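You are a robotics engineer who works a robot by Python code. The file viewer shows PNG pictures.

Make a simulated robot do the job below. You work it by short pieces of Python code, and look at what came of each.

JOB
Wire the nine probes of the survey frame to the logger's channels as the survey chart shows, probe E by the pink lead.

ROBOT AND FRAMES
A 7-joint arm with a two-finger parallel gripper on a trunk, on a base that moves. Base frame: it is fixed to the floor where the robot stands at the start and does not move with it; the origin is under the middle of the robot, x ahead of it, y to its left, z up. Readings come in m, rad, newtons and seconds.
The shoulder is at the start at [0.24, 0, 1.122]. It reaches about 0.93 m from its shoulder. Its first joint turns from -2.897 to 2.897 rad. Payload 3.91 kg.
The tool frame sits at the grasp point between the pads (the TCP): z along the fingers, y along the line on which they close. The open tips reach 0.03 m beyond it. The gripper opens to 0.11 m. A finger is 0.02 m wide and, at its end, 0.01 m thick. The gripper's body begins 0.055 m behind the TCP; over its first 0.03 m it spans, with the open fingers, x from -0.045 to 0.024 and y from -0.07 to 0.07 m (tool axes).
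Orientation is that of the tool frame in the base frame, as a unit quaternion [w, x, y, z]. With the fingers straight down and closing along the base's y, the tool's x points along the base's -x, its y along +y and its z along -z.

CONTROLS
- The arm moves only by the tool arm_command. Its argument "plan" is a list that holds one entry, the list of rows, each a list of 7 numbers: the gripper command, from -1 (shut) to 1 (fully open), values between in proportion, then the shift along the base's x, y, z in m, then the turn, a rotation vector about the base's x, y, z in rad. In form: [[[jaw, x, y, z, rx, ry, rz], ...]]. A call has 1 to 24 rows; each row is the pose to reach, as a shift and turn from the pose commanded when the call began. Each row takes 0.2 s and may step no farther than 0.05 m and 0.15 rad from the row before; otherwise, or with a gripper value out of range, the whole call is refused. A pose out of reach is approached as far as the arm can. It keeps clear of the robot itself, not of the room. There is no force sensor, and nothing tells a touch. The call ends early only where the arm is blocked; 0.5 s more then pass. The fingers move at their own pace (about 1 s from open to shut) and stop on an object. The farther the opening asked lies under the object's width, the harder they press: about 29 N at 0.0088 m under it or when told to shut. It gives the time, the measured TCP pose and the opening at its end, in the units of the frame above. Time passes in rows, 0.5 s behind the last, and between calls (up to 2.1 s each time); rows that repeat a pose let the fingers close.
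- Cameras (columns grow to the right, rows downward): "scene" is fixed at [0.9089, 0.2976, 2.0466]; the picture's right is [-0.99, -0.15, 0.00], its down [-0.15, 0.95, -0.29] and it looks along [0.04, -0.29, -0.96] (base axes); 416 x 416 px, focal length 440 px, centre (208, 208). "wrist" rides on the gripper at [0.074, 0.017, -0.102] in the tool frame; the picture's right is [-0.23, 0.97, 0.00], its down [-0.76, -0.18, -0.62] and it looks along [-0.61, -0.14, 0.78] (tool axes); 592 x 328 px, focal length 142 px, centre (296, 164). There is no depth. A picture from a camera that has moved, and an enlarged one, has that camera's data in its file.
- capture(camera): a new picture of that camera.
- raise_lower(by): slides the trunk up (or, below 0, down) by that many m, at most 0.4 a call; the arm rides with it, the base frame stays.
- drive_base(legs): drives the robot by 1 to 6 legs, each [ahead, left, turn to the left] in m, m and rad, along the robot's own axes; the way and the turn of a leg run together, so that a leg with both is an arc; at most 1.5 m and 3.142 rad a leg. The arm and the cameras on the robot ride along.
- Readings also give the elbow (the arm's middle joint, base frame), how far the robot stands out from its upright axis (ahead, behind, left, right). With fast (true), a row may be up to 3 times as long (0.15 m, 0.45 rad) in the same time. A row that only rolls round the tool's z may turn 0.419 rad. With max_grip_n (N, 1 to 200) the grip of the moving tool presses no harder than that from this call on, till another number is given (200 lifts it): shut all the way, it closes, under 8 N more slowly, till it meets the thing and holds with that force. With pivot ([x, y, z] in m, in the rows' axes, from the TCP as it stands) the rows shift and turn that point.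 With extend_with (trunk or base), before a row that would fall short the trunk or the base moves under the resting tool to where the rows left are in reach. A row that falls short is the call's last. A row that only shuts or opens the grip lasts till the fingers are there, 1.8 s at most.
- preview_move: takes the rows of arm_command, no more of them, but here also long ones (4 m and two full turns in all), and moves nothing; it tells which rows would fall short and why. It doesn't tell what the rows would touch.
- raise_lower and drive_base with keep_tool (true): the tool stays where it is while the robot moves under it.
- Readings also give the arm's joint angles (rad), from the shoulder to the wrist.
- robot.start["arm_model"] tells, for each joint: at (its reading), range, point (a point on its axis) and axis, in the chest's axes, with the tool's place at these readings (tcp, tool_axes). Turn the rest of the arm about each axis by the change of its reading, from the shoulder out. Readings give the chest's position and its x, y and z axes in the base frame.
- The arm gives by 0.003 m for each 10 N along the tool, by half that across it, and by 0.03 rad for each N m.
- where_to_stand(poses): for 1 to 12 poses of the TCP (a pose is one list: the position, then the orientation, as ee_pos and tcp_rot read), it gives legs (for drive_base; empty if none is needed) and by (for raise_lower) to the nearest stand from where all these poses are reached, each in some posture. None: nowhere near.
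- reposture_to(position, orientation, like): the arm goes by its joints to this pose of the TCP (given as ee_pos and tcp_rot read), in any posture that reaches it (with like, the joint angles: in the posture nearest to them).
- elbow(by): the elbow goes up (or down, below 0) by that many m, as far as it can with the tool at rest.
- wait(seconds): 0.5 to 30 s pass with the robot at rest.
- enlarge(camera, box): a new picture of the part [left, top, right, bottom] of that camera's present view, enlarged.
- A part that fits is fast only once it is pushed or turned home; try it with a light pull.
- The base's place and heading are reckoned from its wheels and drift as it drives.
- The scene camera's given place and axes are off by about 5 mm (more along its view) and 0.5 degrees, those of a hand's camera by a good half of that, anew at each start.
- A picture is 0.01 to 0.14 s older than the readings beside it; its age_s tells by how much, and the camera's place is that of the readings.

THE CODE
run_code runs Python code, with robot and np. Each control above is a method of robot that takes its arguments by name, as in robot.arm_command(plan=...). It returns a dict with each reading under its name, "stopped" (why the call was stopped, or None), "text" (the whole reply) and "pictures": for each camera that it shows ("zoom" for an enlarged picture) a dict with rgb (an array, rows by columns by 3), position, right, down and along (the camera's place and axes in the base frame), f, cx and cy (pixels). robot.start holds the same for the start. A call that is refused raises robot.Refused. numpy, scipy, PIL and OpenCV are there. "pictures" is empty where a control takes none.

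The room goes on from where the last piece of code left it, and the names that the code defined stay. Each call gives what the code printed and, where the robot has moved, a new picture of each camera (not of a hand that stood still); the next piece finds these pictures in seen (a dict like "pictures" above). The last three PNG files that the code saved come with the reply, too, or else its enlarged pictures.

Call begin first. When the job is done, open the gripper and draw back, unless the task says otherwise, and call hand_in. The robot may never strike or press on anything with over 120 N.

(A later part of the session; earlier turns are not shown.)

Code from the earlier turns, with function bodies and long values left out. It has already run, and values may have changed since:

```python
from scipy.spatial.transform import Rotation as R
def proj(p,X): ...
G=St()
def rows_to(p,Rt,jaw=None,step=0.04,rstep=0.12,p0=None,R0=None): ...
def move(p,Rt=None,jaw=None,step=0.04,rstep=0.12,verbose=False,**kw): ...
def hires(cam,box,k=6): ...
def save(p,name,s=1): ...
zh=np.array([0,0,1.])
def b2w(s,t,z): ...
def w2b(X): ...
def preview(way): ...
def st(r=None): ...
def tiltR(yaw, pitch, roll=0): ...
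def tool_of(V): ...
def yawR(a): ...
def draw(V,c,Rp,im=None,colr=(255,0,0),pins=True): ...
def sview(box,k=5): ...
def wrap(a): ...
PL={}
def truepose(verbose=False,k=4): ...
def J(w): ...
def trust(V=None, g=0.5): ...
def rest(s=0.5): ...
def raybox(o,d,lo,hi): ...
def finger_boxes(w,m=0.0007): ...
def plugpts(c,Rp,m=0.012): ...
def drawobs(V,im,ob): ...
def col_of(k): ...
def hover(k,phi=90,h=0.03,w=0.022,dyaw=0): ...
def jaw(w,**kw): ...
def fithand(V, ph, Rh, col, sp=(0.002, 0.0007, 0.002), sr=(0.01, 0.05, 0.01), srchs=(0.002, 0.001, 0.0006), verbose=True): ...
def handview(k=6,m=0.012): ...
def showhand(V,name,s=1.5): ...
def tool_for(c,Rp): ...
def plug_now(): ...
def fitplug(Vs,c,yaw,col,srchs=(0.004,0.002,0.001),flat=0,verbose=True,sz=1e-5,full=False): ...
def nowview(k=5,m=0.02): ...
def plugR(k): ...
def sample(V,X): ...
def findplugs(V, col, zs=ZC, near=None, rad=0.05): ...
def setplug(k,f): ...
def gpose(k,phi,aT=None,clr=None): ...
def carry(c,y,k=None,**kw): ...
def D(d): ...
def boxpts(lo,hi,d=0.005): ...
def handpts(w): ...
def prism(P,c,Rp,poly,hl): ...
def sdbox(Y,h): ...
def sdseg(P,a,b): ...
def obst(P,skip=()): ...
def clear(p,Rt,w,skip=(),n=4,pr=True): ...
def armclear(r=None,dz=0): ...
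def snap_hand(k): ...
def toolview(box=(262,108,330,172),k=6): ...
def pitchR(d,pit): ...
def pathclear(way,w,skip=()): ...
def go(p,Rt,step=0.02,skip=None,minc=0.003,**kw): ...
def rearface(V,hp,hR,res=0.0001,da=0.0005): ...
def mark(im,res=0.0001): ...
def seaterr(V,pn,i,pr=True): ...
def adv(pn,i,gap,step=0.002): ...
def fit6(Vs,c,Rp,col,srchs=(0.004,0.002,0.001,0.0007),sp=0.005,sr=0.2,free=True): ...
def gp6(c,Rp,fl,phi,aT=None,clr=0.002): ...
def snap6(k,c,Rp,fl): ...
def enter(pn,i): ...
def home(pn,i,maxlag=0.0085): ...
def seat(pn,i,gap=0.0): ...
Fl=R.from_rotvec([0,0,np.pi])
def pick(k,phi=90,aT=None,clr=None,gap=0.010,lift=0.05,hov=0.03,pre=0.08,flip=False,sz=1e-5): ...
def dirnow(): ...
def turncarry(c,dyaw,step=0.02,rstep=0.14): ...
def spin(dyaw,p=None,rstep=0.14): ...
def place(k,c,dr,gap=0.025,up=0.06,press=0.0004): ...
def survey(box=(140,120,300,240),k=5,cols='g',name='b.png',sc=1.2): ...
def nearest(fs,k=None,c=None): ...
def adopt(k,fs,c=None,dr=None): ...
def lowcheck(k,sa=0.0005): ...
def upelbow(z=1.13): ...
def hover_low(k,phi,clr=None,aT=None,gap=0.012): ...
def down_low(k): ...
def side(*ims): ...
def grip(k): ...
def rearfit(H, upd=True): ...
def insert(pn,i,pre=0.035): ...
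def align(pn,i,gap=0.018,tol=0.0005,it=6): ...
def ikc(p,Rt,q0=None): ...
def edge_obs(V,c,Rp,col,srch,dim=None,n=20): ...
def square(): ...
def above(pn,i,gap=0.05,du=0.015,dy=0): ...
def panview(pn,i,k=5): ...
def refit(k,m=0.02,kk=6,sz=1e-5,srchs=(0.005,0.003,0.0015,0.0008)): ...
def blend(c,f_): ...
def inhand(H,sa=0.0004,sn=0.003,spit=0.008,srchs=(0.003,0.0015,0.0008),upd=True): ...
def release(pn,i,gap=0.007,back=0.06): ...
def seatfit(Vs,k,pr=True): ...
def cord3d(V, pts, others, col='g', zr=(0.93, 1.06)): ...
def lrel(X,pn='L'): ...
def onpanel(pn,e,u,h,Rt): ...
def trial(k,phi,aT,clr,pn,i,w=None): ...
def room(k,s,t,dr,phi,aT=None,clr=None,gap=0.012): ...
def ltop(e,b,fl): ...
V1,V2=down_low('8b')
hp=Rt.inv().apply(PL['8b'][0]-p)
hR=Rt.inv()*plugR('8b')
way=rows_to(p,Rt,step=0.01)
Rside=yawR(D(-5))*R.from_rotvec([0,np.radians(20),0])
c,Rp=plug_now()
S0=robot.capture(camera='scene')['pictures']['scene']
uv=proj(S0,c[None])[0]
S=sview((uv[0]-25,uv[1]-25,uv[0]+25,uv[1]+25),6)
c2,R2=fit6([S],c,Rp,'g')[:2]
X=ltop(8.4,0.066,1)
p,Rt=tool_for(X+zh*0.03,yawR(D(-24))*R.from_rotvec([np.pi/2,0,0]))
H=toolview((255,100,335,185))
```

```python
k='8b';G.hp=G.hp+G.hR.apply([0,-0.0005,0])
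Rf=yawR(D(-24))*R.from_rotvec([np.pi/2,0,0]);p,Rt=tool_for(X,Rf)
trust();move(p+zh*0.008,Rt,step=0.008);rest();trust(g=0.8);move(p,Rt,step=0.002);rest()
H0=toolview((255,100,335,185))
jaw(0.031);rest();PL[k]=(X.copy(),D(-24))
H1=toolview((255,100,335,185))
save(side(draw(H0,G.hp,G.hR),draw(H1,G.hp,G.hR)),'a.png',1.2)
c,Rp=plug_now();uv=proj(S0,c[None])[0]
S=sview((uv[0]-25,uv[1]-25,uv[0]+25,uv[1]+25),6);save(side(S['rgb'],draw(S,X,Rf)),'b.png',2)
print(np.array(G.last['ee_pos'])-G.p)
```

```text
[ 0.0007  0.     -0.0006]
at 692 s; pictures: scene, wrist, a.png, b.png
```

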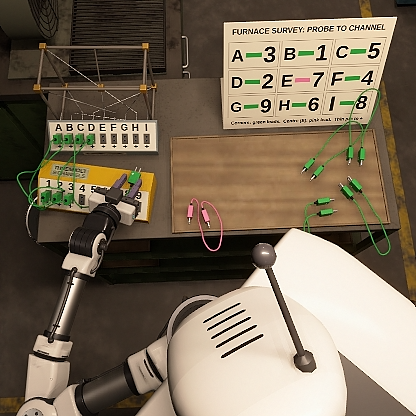

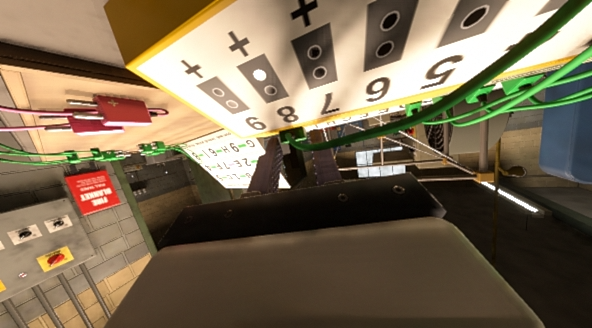

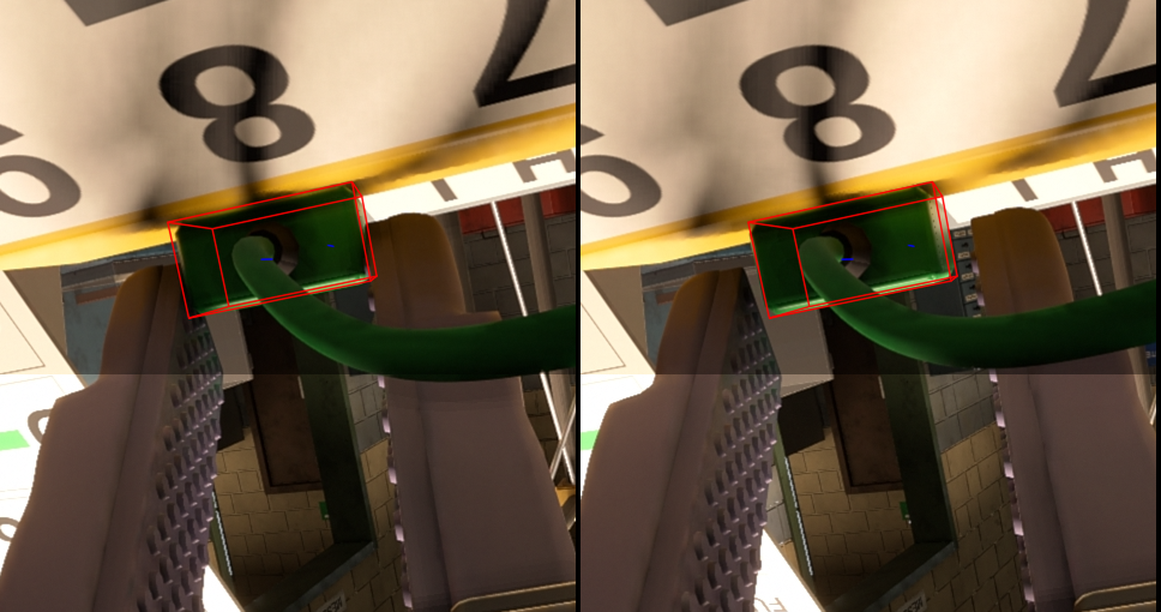

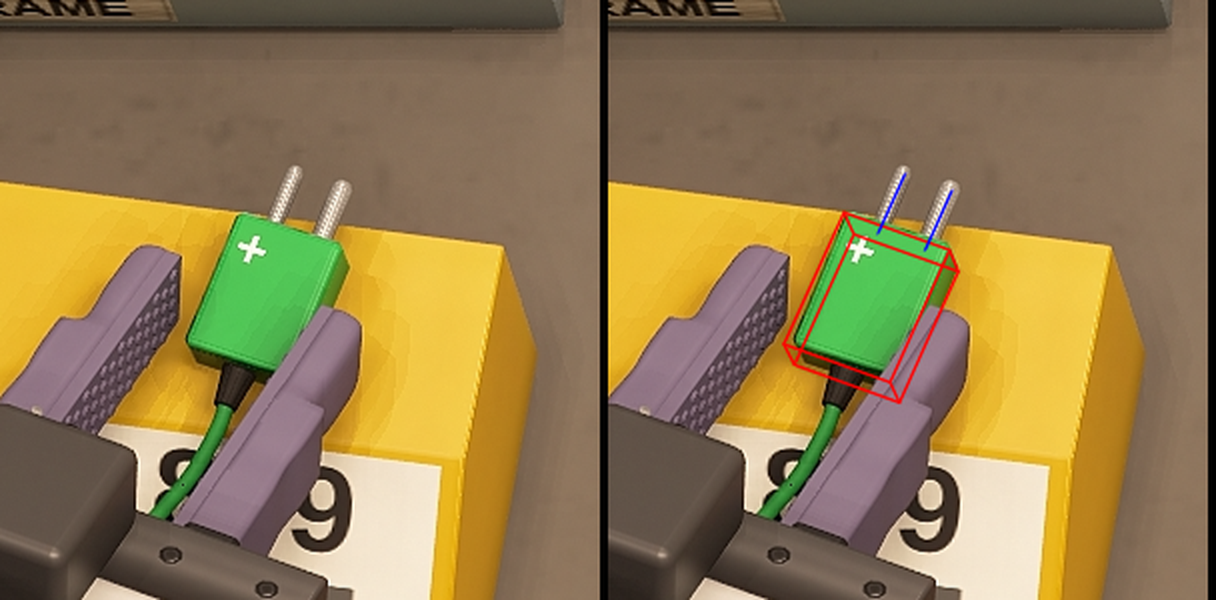

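```python
c2,y2,inl=fitplug([S],PL[k][0],PL[k][1],'g',srchs=(0.003,0.0015,0.0008),flat=1,sz=1e-5,full=True);PL[k]=(c2,y2)
G.gp=(35,0.004,0.0012);p,Rt=gpose(k,*G.gp);print((p-G.p)*1000)
jaw(0.034);go(p+zh*0.002,Rt,step=0.004,minc=0.001);rest();trust(g=0.8);go(p,Rt,step=0.002,minc=0.0008);rest()
H1=toolview((255,100,335,185))
grip(k);rest()
H=toolview((255,100,335,185));im=inhand(H,upd=False);save(side(draw(H1,G.hp,G.hR),draw(H,G.hp,G.hR),im),'a.png',1)
c=b2w(0.70,0.13,1.09);p,Rt=tool_for(c,Rside)
go(G.p+zh*0.03,G.R,step=0.02);go(p,Rt,step=0.02);rest();trust(g=1.0)
c,Rp=plug_now();uv=proj(S0,c[None])[0]
S=sview((uv[0]-25,uv[1]-25,uv[0]+25,uv[1]+25),6)
c2,R2=fit6([S],c,Rp,'g')[:2]
print('diff',Rp.inv().apply(c2-c)*1000,np.degrees((Rp.inv()*R2).as_rotvec()))
save(side(S['rgb'],draw(S,c,Rp),draw(S,c2,R2)),'b.png',1.5)
H=toolview((255,100,335,185));save(inhand(H,upd=False),'c.png',1.5)
```

```text
plug [0.6843 0.1439 0.9821] dir -21.9 n 41 inl 41 med 0.07
[ -3.5283 -10.5017  -0.8518]
  path clear 3.2 ('finger', 'logger')
  path clear 1.2 ('finger', 'logger')
  width 0.0238
  in hand: a -0.11 up 0.79 pitch 0.01 deg, edge bias 0.12 22
  path clear 66.2 ('finger', 'logger')
  path clear 77.3 ('finger', 'logger')
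fit6 [0.7    0.1298 1.0888] dir -5.3 pitch 18.9 u.z 0.946 y.z 0.018 inl 43 of 43 sd [0.94 1.27 3.15] [0.46 1.64 0.24]
diff [-0.9137  1.5544 -0.1083] [ 1.2438 -1.1087 -0.4086]
  in hand: a -0.06 up 0.87 pitch 0.01 deg, edge bias -0.37 23
at 704 s; pictures: scene, wrist, a.png, b.png, c.png
```

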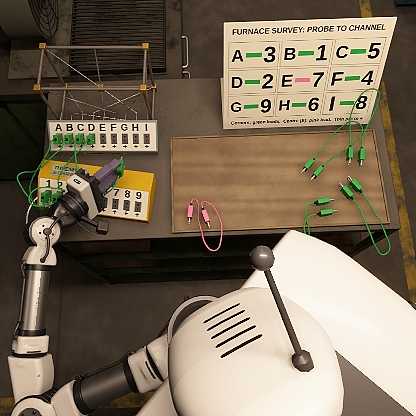

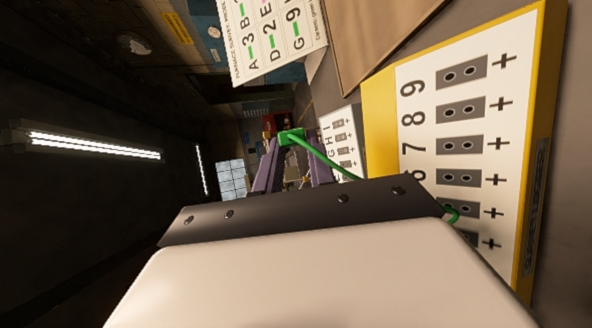

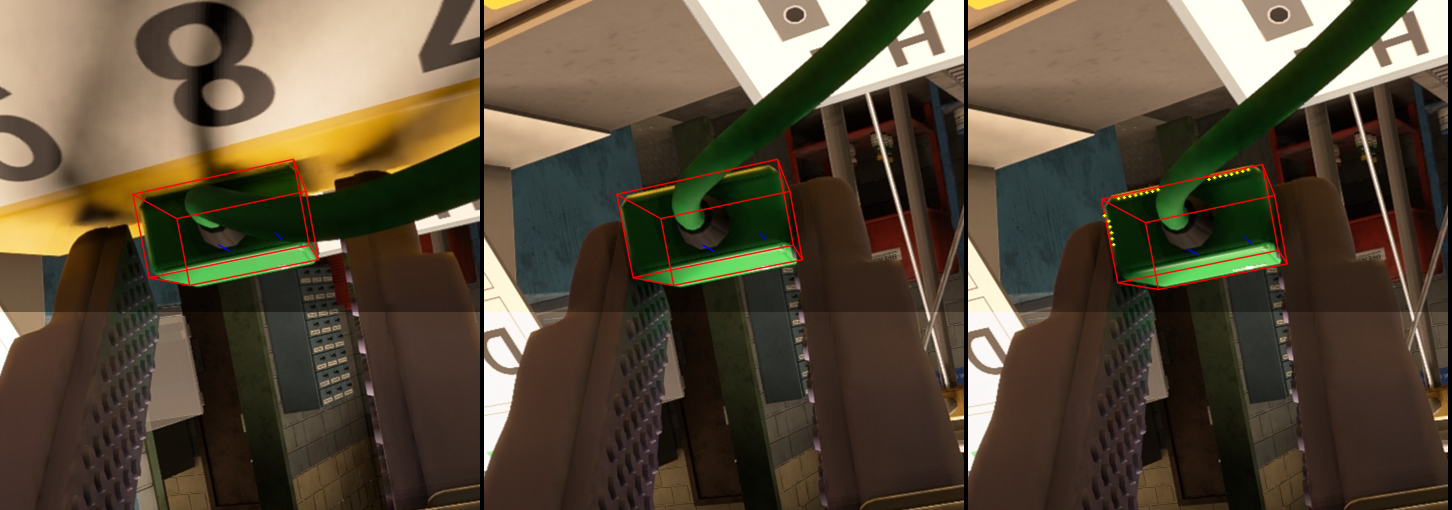

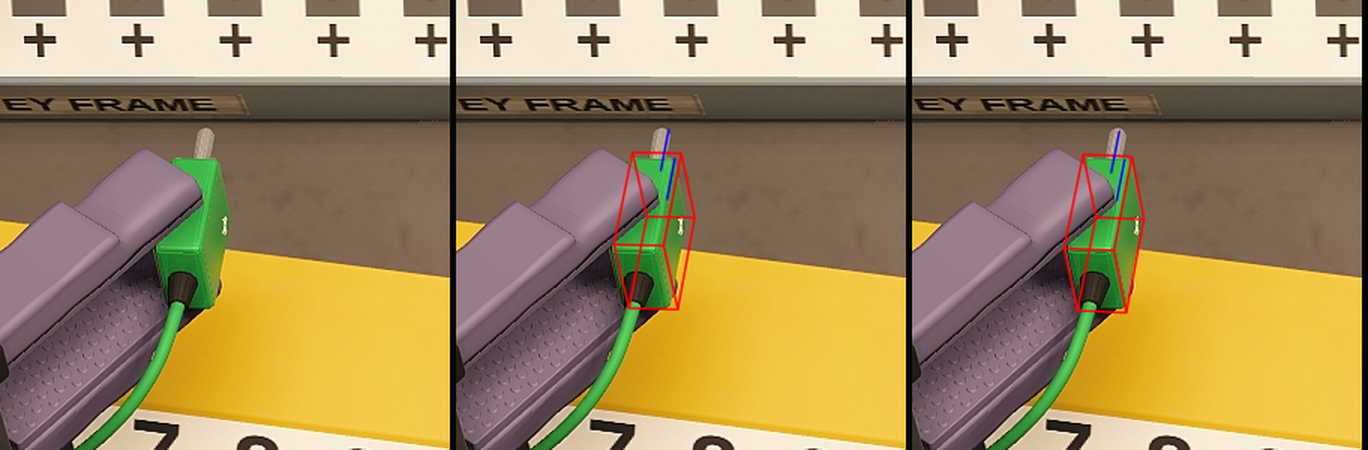

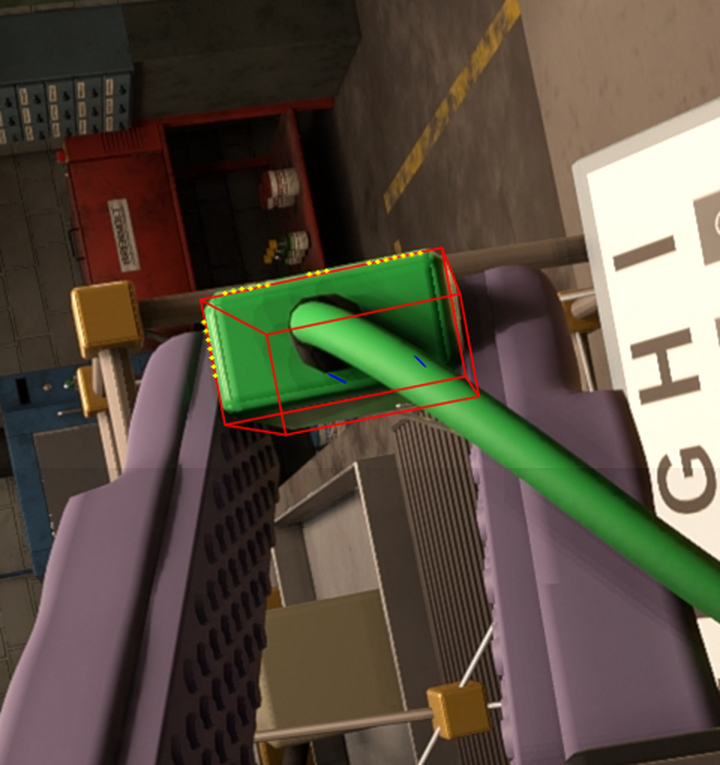

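```python
G.hp=G.hp+G.hR.apply([0,0.0004,0])
go(*above('L',4,0.08,0.03,-0.03),step=0.012)
go(*above('L',4,0.05,0.012),step=0.01);rest();st()
S=sview((10,110,190,250),5);save(S,'a.png')
w=hires('wrist',(150,0,460,230),3);save(w,'b.png')
```

```text
path clear 76.7 ('finger', 'logger')
  path clear 44.2 ('finger', '1b')
tcp b [0.8259 0.0694 1.0354] elbow b [ 0.8706 -0.3416  1.1938] q [-1.091, 1.709, 1.6, 1.756, -2.471, -1.333, -0.944] w 0.0238 chest z 1.1463
at 707 s; pictures: scene, wrist, a.png, b.png
```

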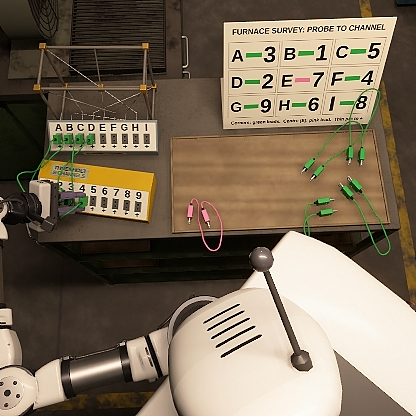

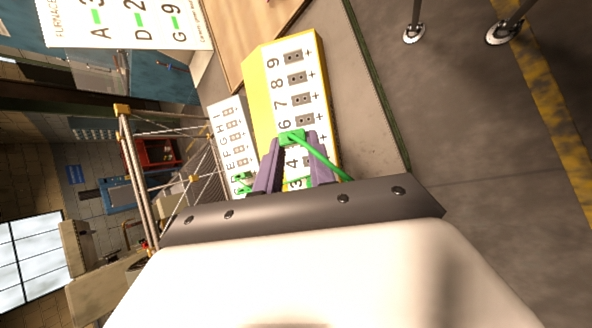

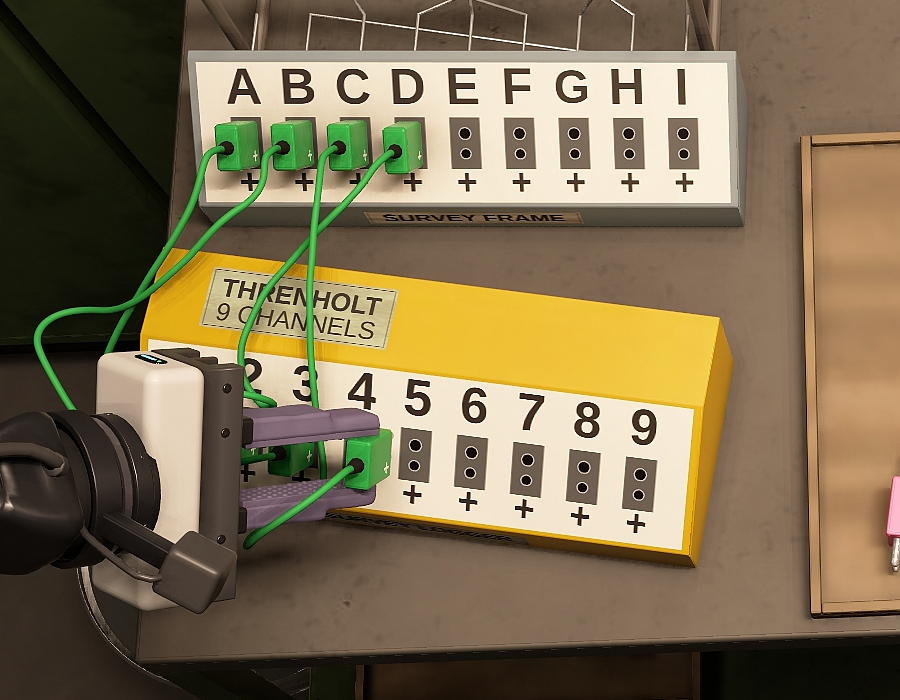

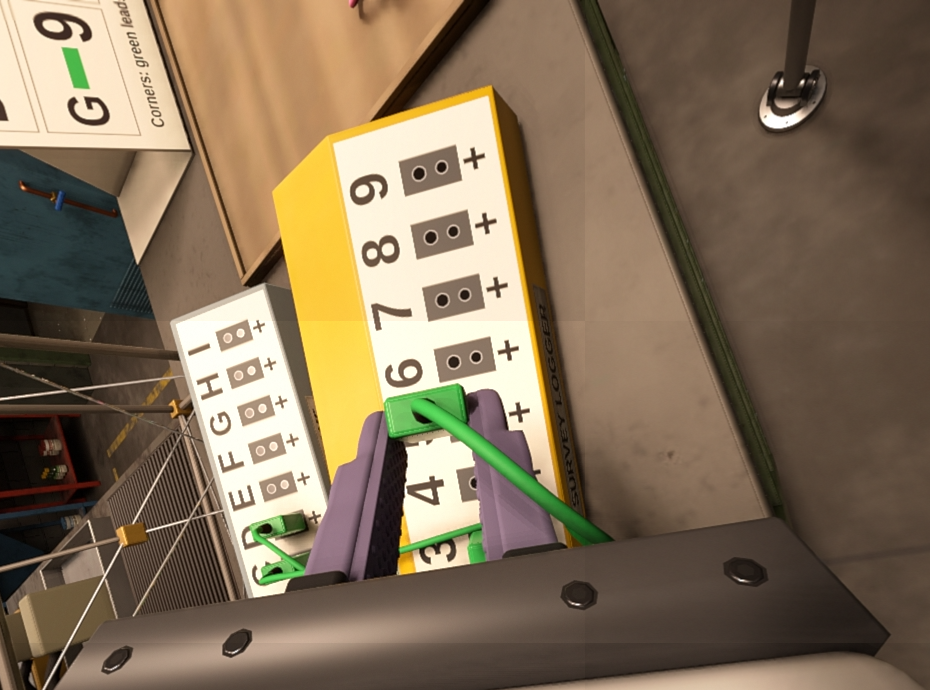

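```python
print(insert('L',4))
S=sview((10,110,190,250),5);save(S,'a.png')
```

```text
clear [(6.3, 'finger', 'logger'), (15.2, 'body', '4b'), (15.7, 'finger', '1b')]
  path clear 36.5 ('finger', '1b')
  gap 35.56 tip y 0.17 u 0.44 rot [-0.01 -0.05 -0.06] true-cmd [-0.54  0.22  0.39] n 35
  gap 18.35 tip y 0.19 u -0.40 rot [-0.01 -0.02 -0.07] true-cmd [-0.33  0.25 -0.42] n 37
 cmd 14.0  gap 14.03 tip y 0.38 u 0.36 rot [-0.01 -0.05 -0.05] true-cmd [-0.01  0.42  0.31] n 37
 cmd 11.5  gap 12.26 tip y 0.10 u -0.04 rot [ 0.03  0.02 -0.14] true-cmd [-0.71  0.22 -0.02] n 36
 cmd 9.0  gap 10.54 tip y -0.12 u -0.07 rot [ 0.01  0.05 -0.24] true-cmd [-1.45  0.1  -0.02] n 36
 cmd 6.0  gap 9.31 tip y -0.12 u -0.07 rot [ 0.01  0.08 -0.28] true-cmd [-3.22  0.13 -0.  ] n 36
 cmd 3.0  gap 5.49 tip y -0.14 u -0.06 rot [-0.05 -0.03 -0.27] true-cmd [-2.4  0.1 -0.1] n 35
 cmd 0.0  gap 4.29 tip y -0.11 u -0.08 rot [-0.07 -0.11 -0.37] true-cmd [-4.16  0.22 -0.2 ] n 36
 cmd -3.0  gap 1.03 tip y -0.15 u -0.06 rot [-0.05 -0.04 -0.44] true-cmd [-3.87  0.25 -0.12] n 35
 cmd -4.5  gap -0.07 tip y -0.14 u -0.07 rot [-0.03  0.04 -0.45] true-cmd [-4.27  0.26 -0.04] n 37
 cmd -6.0  gap -0.49 tip y -0.17 u -0.06 rot [-0.   0.1 -0.6] true-cmd [-5.3   0.37  0.02] n 37
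 cmd -7.5  gap -0.55 tip y -0.19 u -0.05 rot [ 0.    0.06 -0.66] true-cmd [-6.72  0.41  0.01] n 36
 cmd 1.0  gap -0.54 tip y -0.13 u -0.05 rot [-0.02  0.1  -0.2 ] true-cmd [1.56 0.05 0.03] n 36
  home at -0.55, holds: True
 cmd -4.5  gap -0.51 tip y -0.13 u -0.06 rot [-0.05  0.08 -0.28] true-cmd [-3.94  0.13 -0.01] n 37
(np.float64(-0.0005481117565798671), np.True_)
at 718 s; pictures: scene, wrist, c.png, a.png
```

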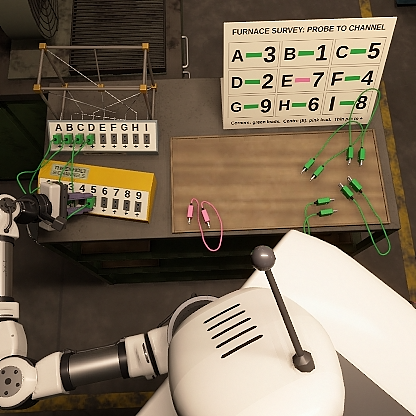

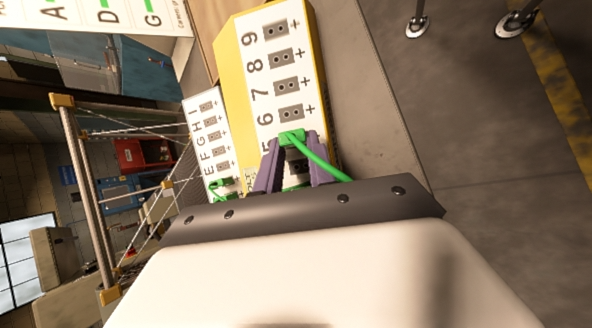

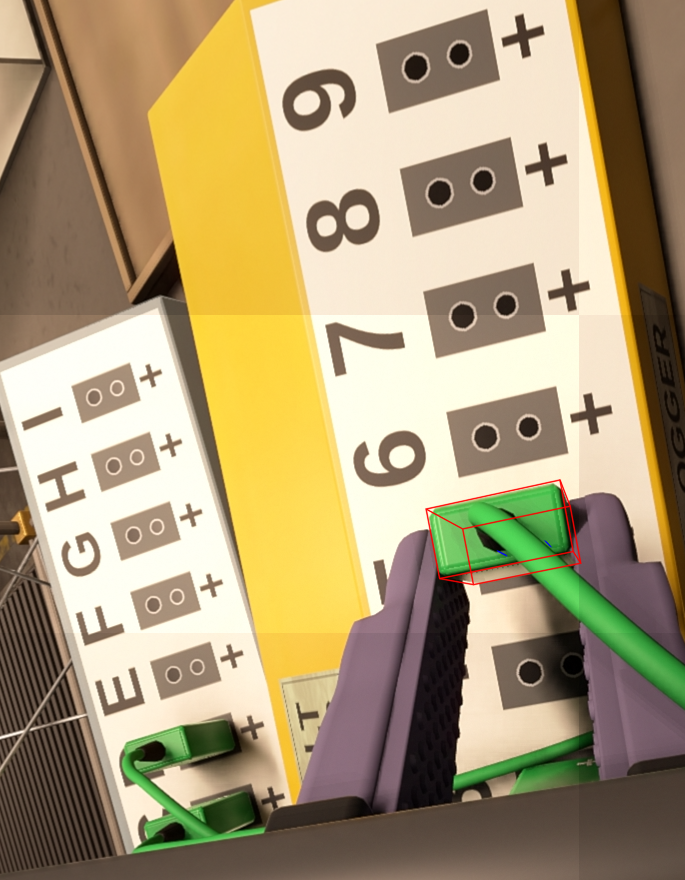

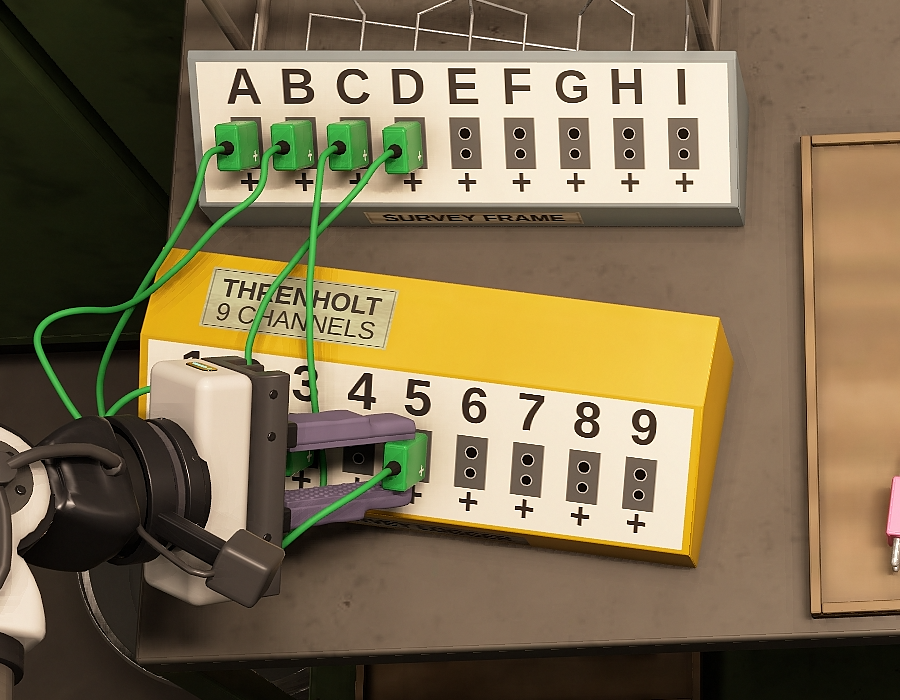

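```python
release('L',4,gap=0.008,back=0.07);rest()
w=hires('wrist',(150,0,460,230),3);save(w,'b.png')
S=sview((0,110,190,260),5);save(S,'a.png')
```

```text
path clear 12.7 ('finger', 'logger')
  path clear 33.0 ('finger', '1b')
at 722 s; pictures: scene, wrist, b.png, a.png
```

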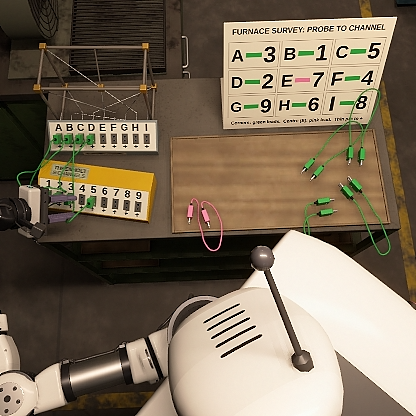

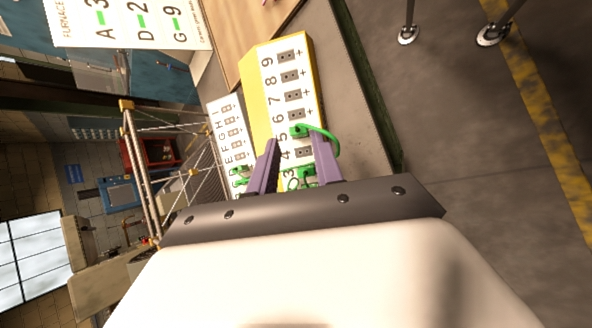

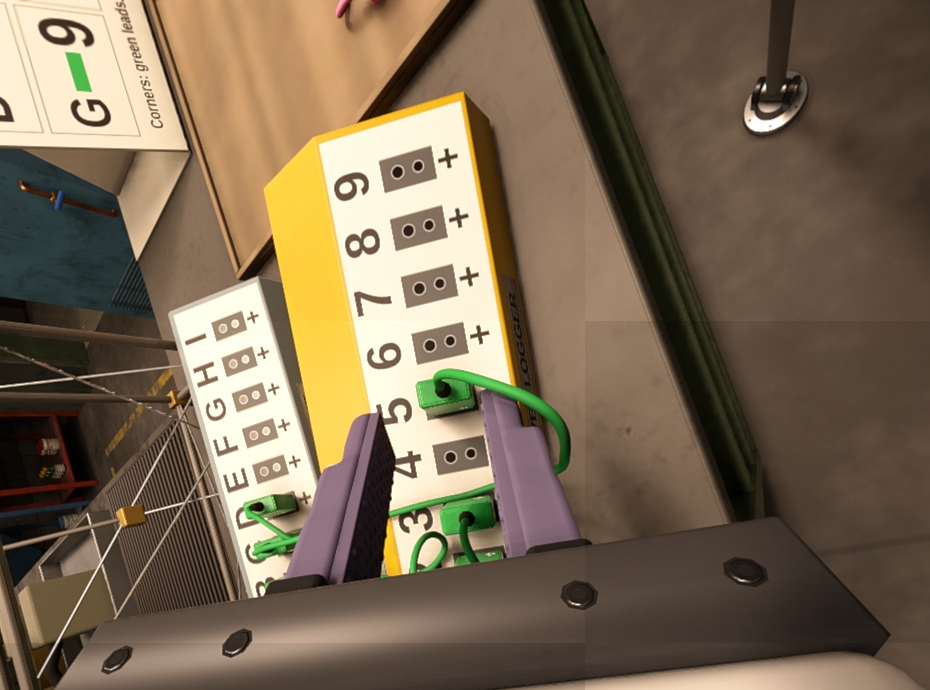

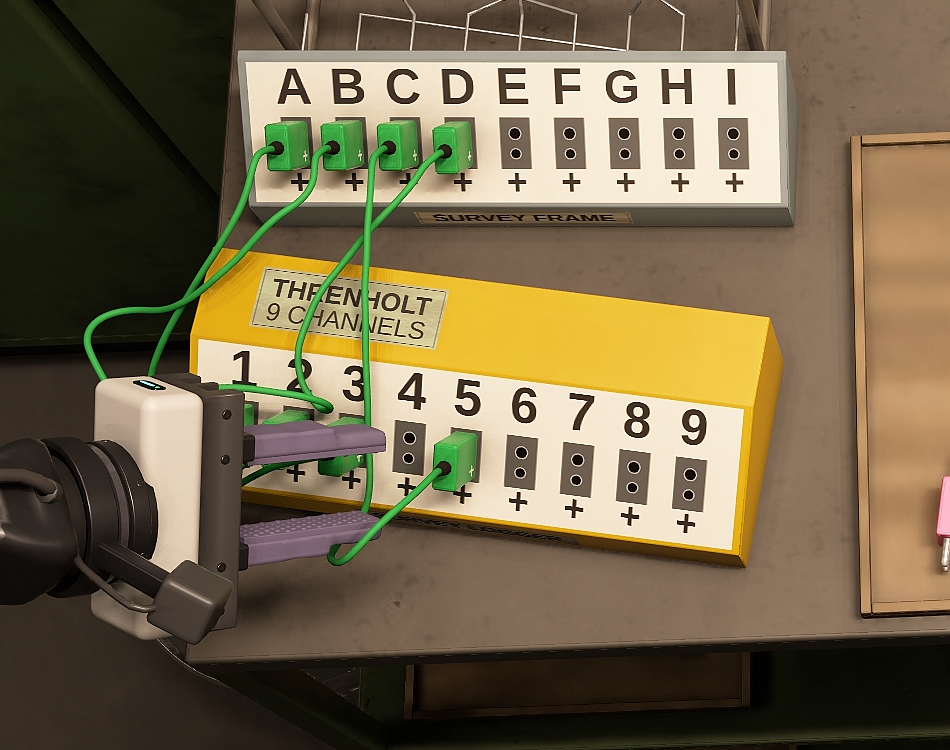

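```python
go(G.p-G.R.apply([0,0,0.045]),G.R,step=0.012,skip=());rest()
w=hires('wrist',(150,0,460,230),3);save(w,'b.png')
G.k=None
```

```text
path clear 45.6 ('finger', '1b')
at 724 s; pictures: scene, wrist, b.png
```

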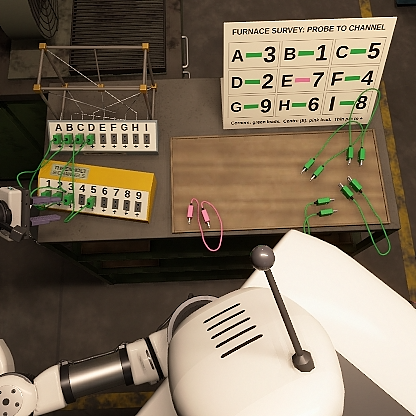

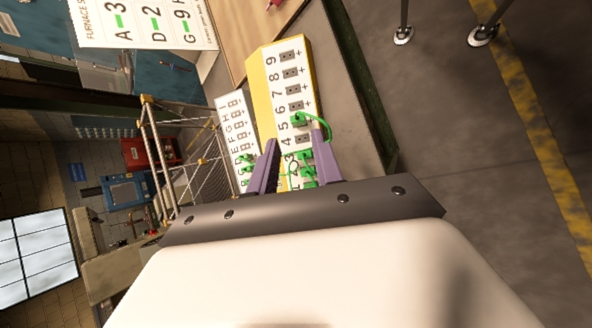

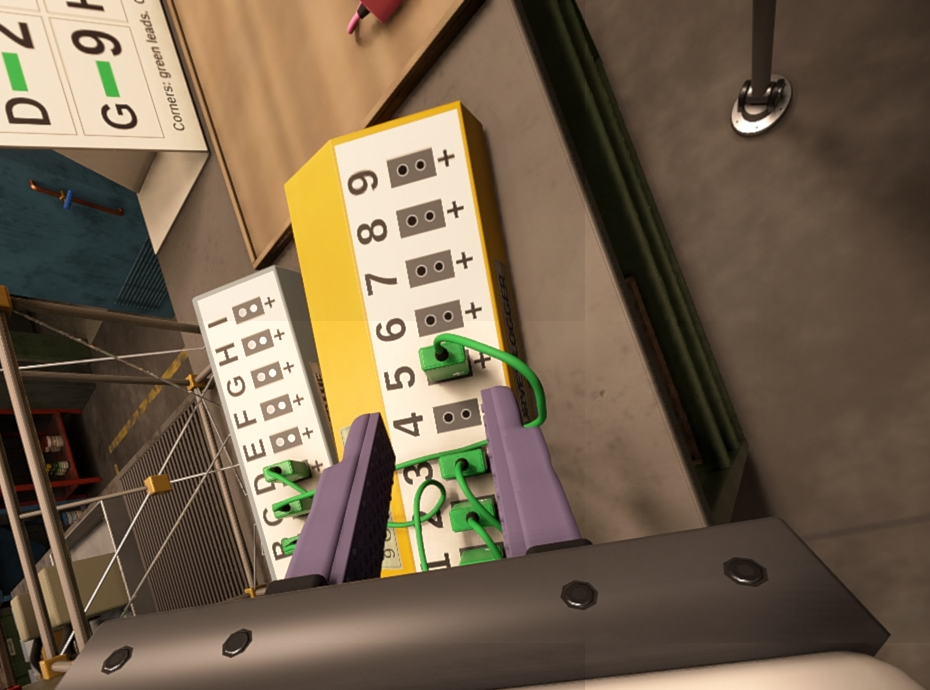

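```python
go(G.p+zh*0.06,G.R,step=0.02,skip=())
move(b2w(0.74,0.12,1.15),tiltR(0,0),step=0.03);trust()
S=sview((0,110,190,260),5);save(S,'a.png')
move(b2w(0.55,0.14,1.12),tiltR(0,0),step=0.04);rest();trust();st()
fs=survey((260,100,410,260),6)
for k in('5a','5b','6a','6b','7a','7b','9a','9b'): adopt(k,fs)
for k in('5a','5b'):
    for fl in(False,True):
        p,Rt=gpose(k,90);ikc(p,Rt*Fl if fl else Rt)
```

```text
path clear 79.1 ('finger', '1b')
tcp b [0.5519 0.139  1.1203] elbow b [ 0.8203 -0.0987  1.2796] q [-0.37, 1.892, 1.288, 2.046, -1.99, -1.66, -0.934] w 0.0328 chest z 1.156
  found [0.0942 0.2024 0.9251] dir 169 flat 0 inl 45 iou 0.83 [179.  83.]
  found [0.0632 0.1953 0.9251] dir 168 flat 0 inl 55 iou 0.81 [142.  75.]
  found [0.2125 0.1764 0.9251] dir 135 flat 0 inl 60 iou 0.73 [201.  85.]
  found [0.187  0.1574 0.9251] dir 135 flat 0 inl 39 iou 0.76 [249. 184.]
  found [0.0932 0.1079 0.9251] dir 34 flat 0 inl 65 iou 0.92 [111. 123.]
  found [0.1197 0.0903 0.9251] dir -146 flat 0 inl 65 iou 0.91 [117.  96.]
  found [0.1879 0.0682 0.9251] dir -84 flat 0 inl 46 iou 0.74 [119. 155.]
  found [0.1846 0.0366 0.9251] dir -84 flat 0 inl 31 iou 0.7 [119. 167.]
5a [0.2125 0.1764 0.9251] 135 0
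5b [0.187  0.1574 0.9251] 135 0
6a [0.0942 0.2024 0.9251] 169 0
6b [0.0632 0.1953 0.9251] 168 0
  (direction flipped)
7a [0.1197 0.0903 0.9251] 34 0
7b [0.0932 0.1079 0.9251] 34 0
9a [0.1879 0.0682 0.9251] -84 0
9b [0.1846 0.0366 0.9251] -84 0
   ik [ 1.09  2.16  2.57  1.74 -2.78 -0.73 -3.  ] 0.1945 [0.42 0.04 1.33]
   ik [ 0.6   1.74  1.74  1.67 -1.72 -1.39 -0.66] 0.0 [0.56 0.09 1.21]
   ik [ 1.16  2.16  2.57  1.76 -2.83 -0.71 -3.  ] 0.2137 [0.39 0.03 1.33]
   ik [ 0.66  1.75  1.74  1.67 -1.73 -1.38 -0.71] 0.0001 [0.54 0.1  1.21]
at 730 s; pictures: scene, wrist, a.png, b.png
```

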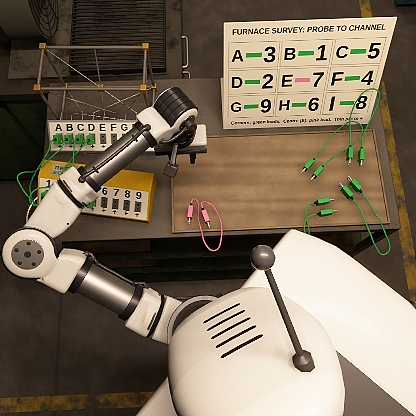

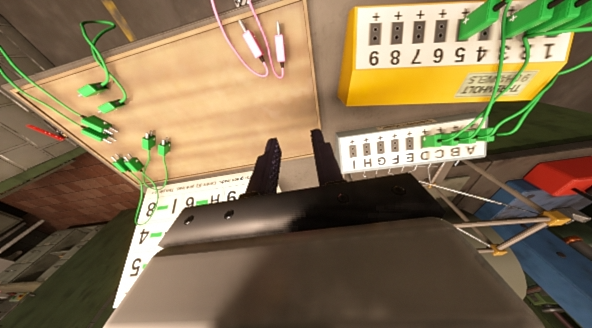

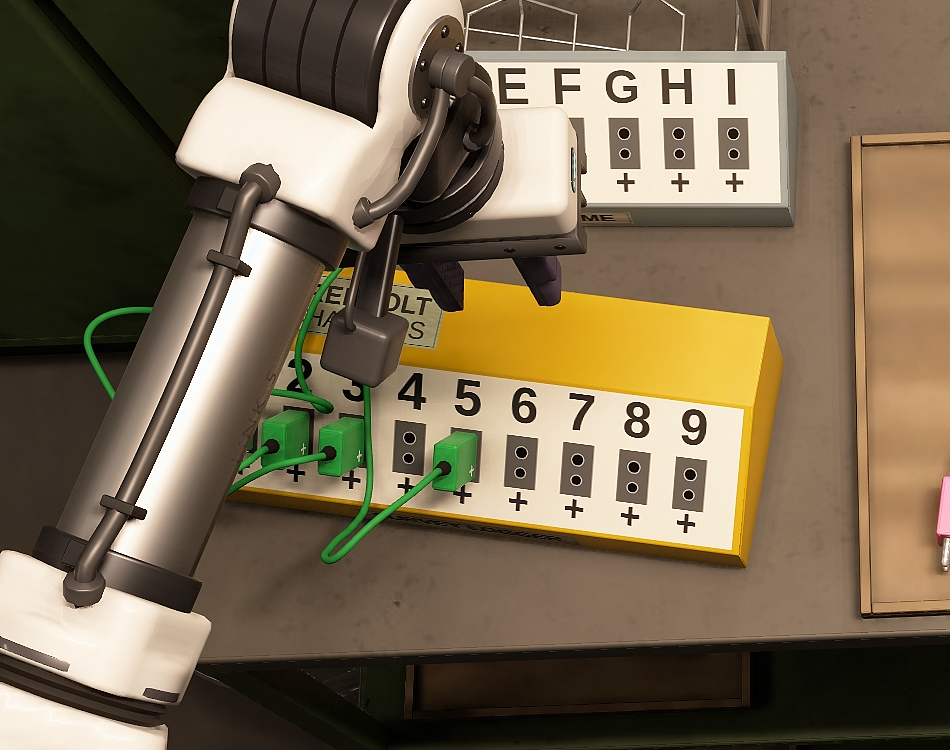

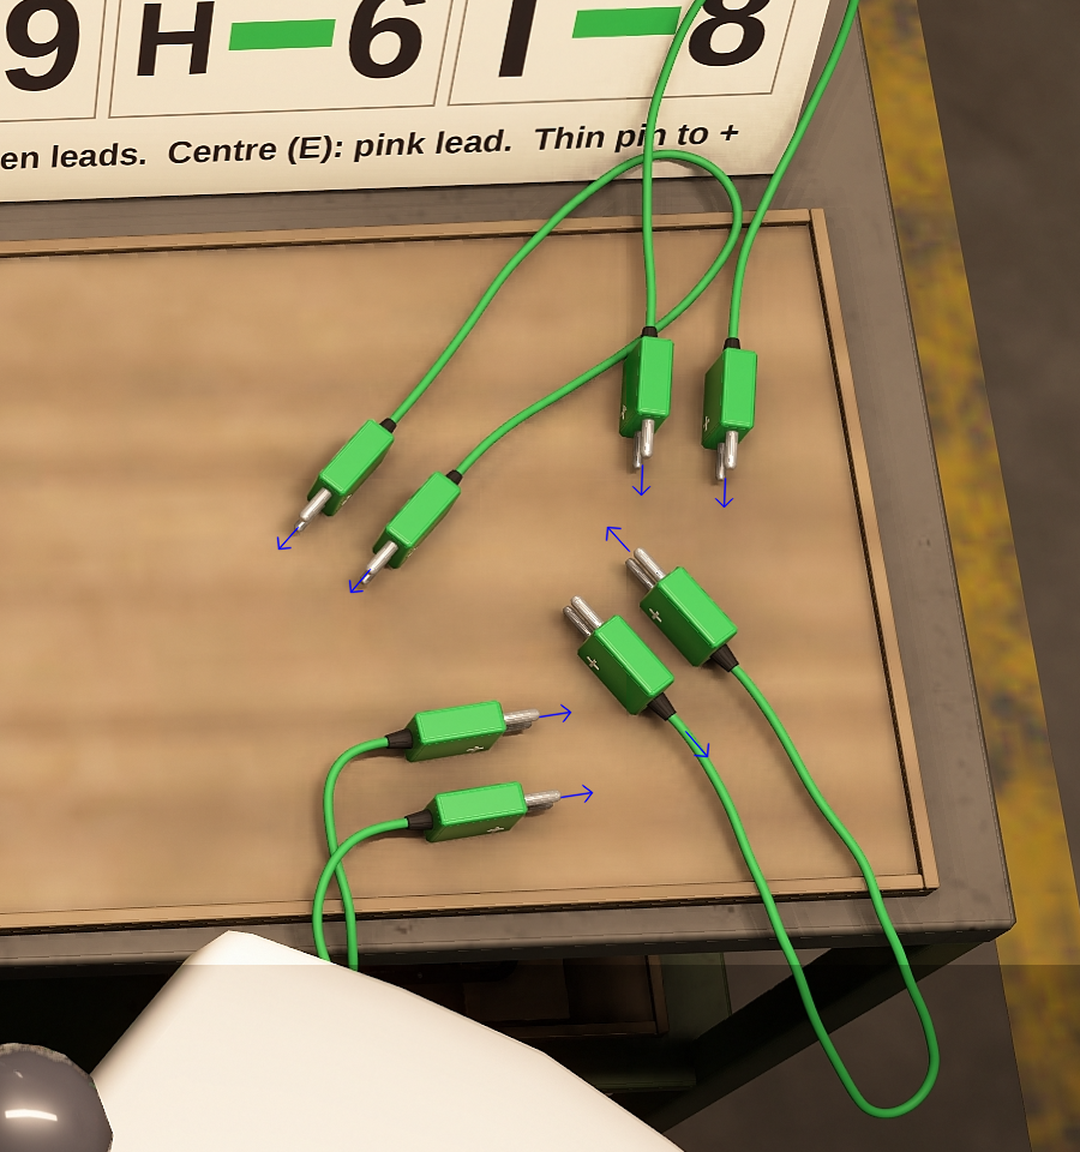

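```python
def shift(k,s,t,dr,flip=False,lift=0.025,gap=0.018,up=0.08,step=0.015,phi=90):
    pick(k,phi,lift=lift,flip=flip,gap=0.010)
    dy=np.degrees(wrap(D(dr)-PL[k][1]));z=PL[k][0][2]
    turncarry(b2w(s,t,z+lift),dy,step=step)
    V=place(k,b2w(s,t,z),dr,gap=gap,up=up);G.k=None;return V
move(b2w(0.30,0.15,1.06),tiltR(-30,0),step=0.04)
V=shift('5a',0.325,0.195,108,flip=True);save(V['im'],'a.png')
move(b2w(0.42,0.12,1.06),step=0.04)
fs=survey((240,100,410,240),5)
```

```text
clear [(3.6, 'finger', '5b'), (4.0, 'finger', 'tray'), (9.7, 'finger', 'bench')]
plug [0.2118 0.1759 0.9251] dir 134.9 n 35 inl 35 med 0.16
  refit d [-0.6 -0.5 -0. ] -0.5
  width 0.0118
  dir now 108 q [0.293, 1.712, 1.621, 1.829, -1.693, -1.482, -0.058]
plug [0.3263 0.1952 0.9251] dir 108.5 n 35 inl 35 med 0.11
  refit d [1.3 0.2 0. ] 0.5
  found [0.0943 0.2022 0.9251] dir 168 flat 0 inl 57 iou 0.77 [161.  72.]
  found [0.0631 0.1954 0.9251] dir 168 flat 0 inl 56 iou 0.82 [150.  71.]
  found [0.3258 0.1951 0.9251] dir 109 flat 0 inl 54 iou 0.84 [125. 101.]
  found [0.1883 0.1557 0.9251] dir 135 flat 0 inl 50 iou 0.73 [247. 156.]
  found [0.0932 0.108  0.9251] dir 34 flat 0 inl 64 iou 0.94 [114. 138.]
  found [0.1197 0.0904 0.9251] dir -146 flat 0 inl 65 iou 0.92 [116. 105.]
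  found [0.1879 0.0683 0.9251] dir -84 flat 0 inl 40 iou 0.73 [ 86. 143.]
  found [0.1846 0.0366 0.9251] dir -84 flat 0 inl 35 iou 0.7 [ 87. 178.]
at 750 s; pictures: scene, wrist, a.png, b.png
```

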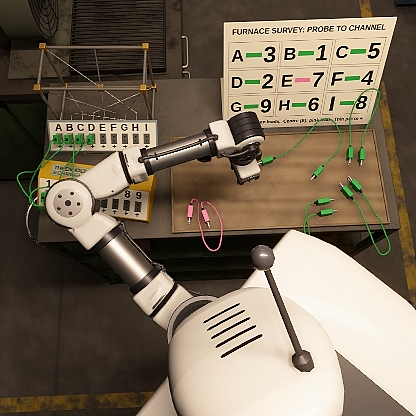

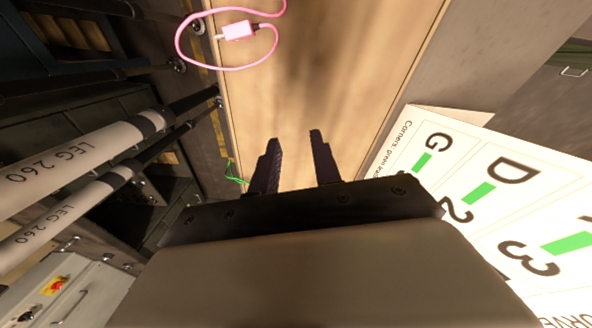

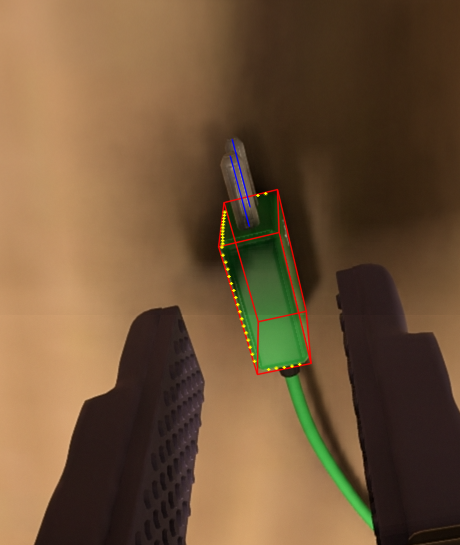

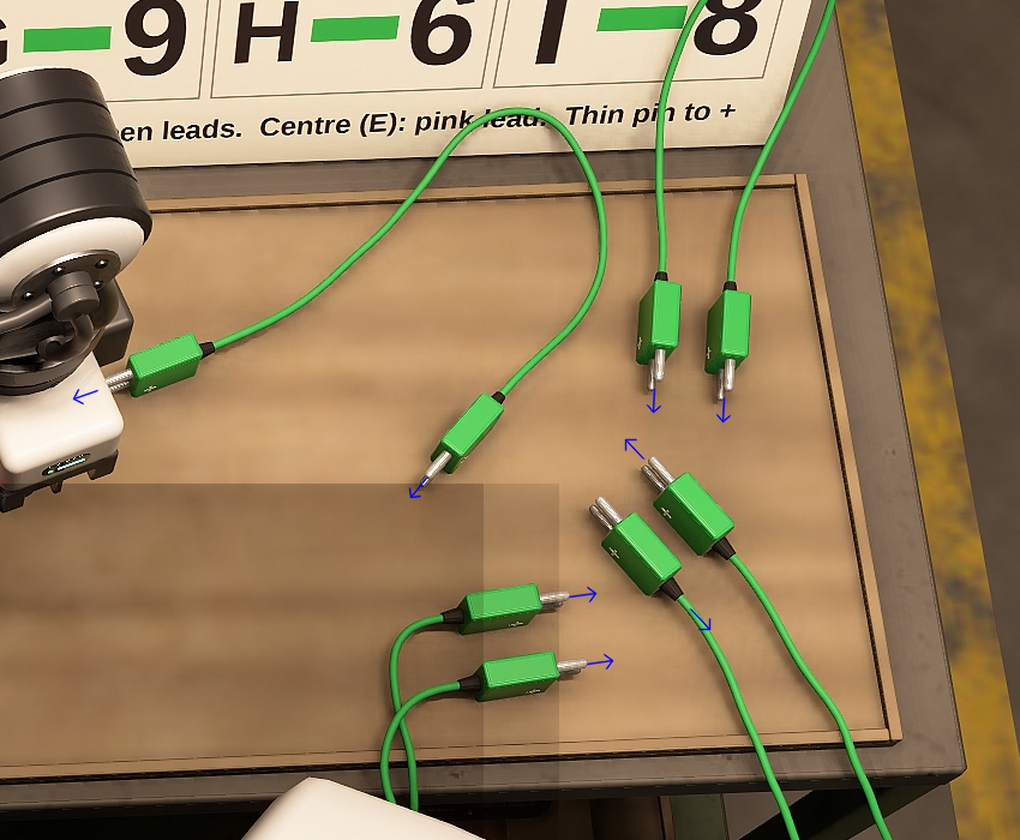

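```python
adopt('5a',fs);adopt('5b',fs)
V=shift('5b',0.425,0.145,75,flip=True);save(V['im'],'a.png')
move(b2w(0.53,0.14,1.06),step=0.04)
fs=survey((200,100,410,240),5);st()
```

```text
5a [0.3258 0.1951 0.9251] 109 0
5b [0.1883 0.1557 0.9251] 135 0
  clear [(4.0, 'finger', 'tray'), (9.7, 'finger', 'bench'), (38.7, 'finger', '7a')]
plug [0.1897 0.1527 0.9251] dir 134.7 n 35 inl 35 med 0.05
  refit d [ 1.4 -3.   0. ] -0.4
  width 0.0119
  dir now 75 q [-0.023, 1.745, 1.614, 2.11, -1.698, -1.438, 0.553]
plug [0.4228 0.1452 0.9251] dir 75.8 n 35 inl 33 med 0.16
  refit d [-2.2  0.2  0. ] 0.8
  found [0.0943 0.2022 0.9251] dir 168 flat 0 inl 53 iou 0.76 [162.  72.]
  found [0.0631 0.1954 0.9251] dir 168 flat 0 inl 56 iou 0.82 [154.  71.]
  found [0.3343 0.203  0.9251] dir 69 flat 0 inl 64 iou 0.89 [113. 115.]
  found [0.4238 0.1451 0.9251] dir 75 flat 0 inl 61 iou 0.89 [112. 134.]
  found [0.0932 0.108  0.9251] dir 34 flat 0 inl 64 iou 0.94 [114. 138.]
  found [0.1197 0.0904 0.9251] dir -146 flat 0 inl 65 iou 0.93 [116. 102.]
  found [0.1879 0.0683 0.9251] dir -84 flat 0 inl 38 iou 0.74 [ 85. 121.]
  found [0.1846 0.0366 0.9251] dir -84 flat 0 inl 37 iou 0.7 [ 86. 183.]
tcp b [0.5291 0.1371 1.058 ] elbow b [ 0.8235 -0.0766  1.2458] q [-0.318, 1.806, 1.391, 2.121, -1.864, -1.59, 0.808] w 0.0308 chest z 1.1541
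at 770 s; pictures: scene, wrist, a.png, b.png
```

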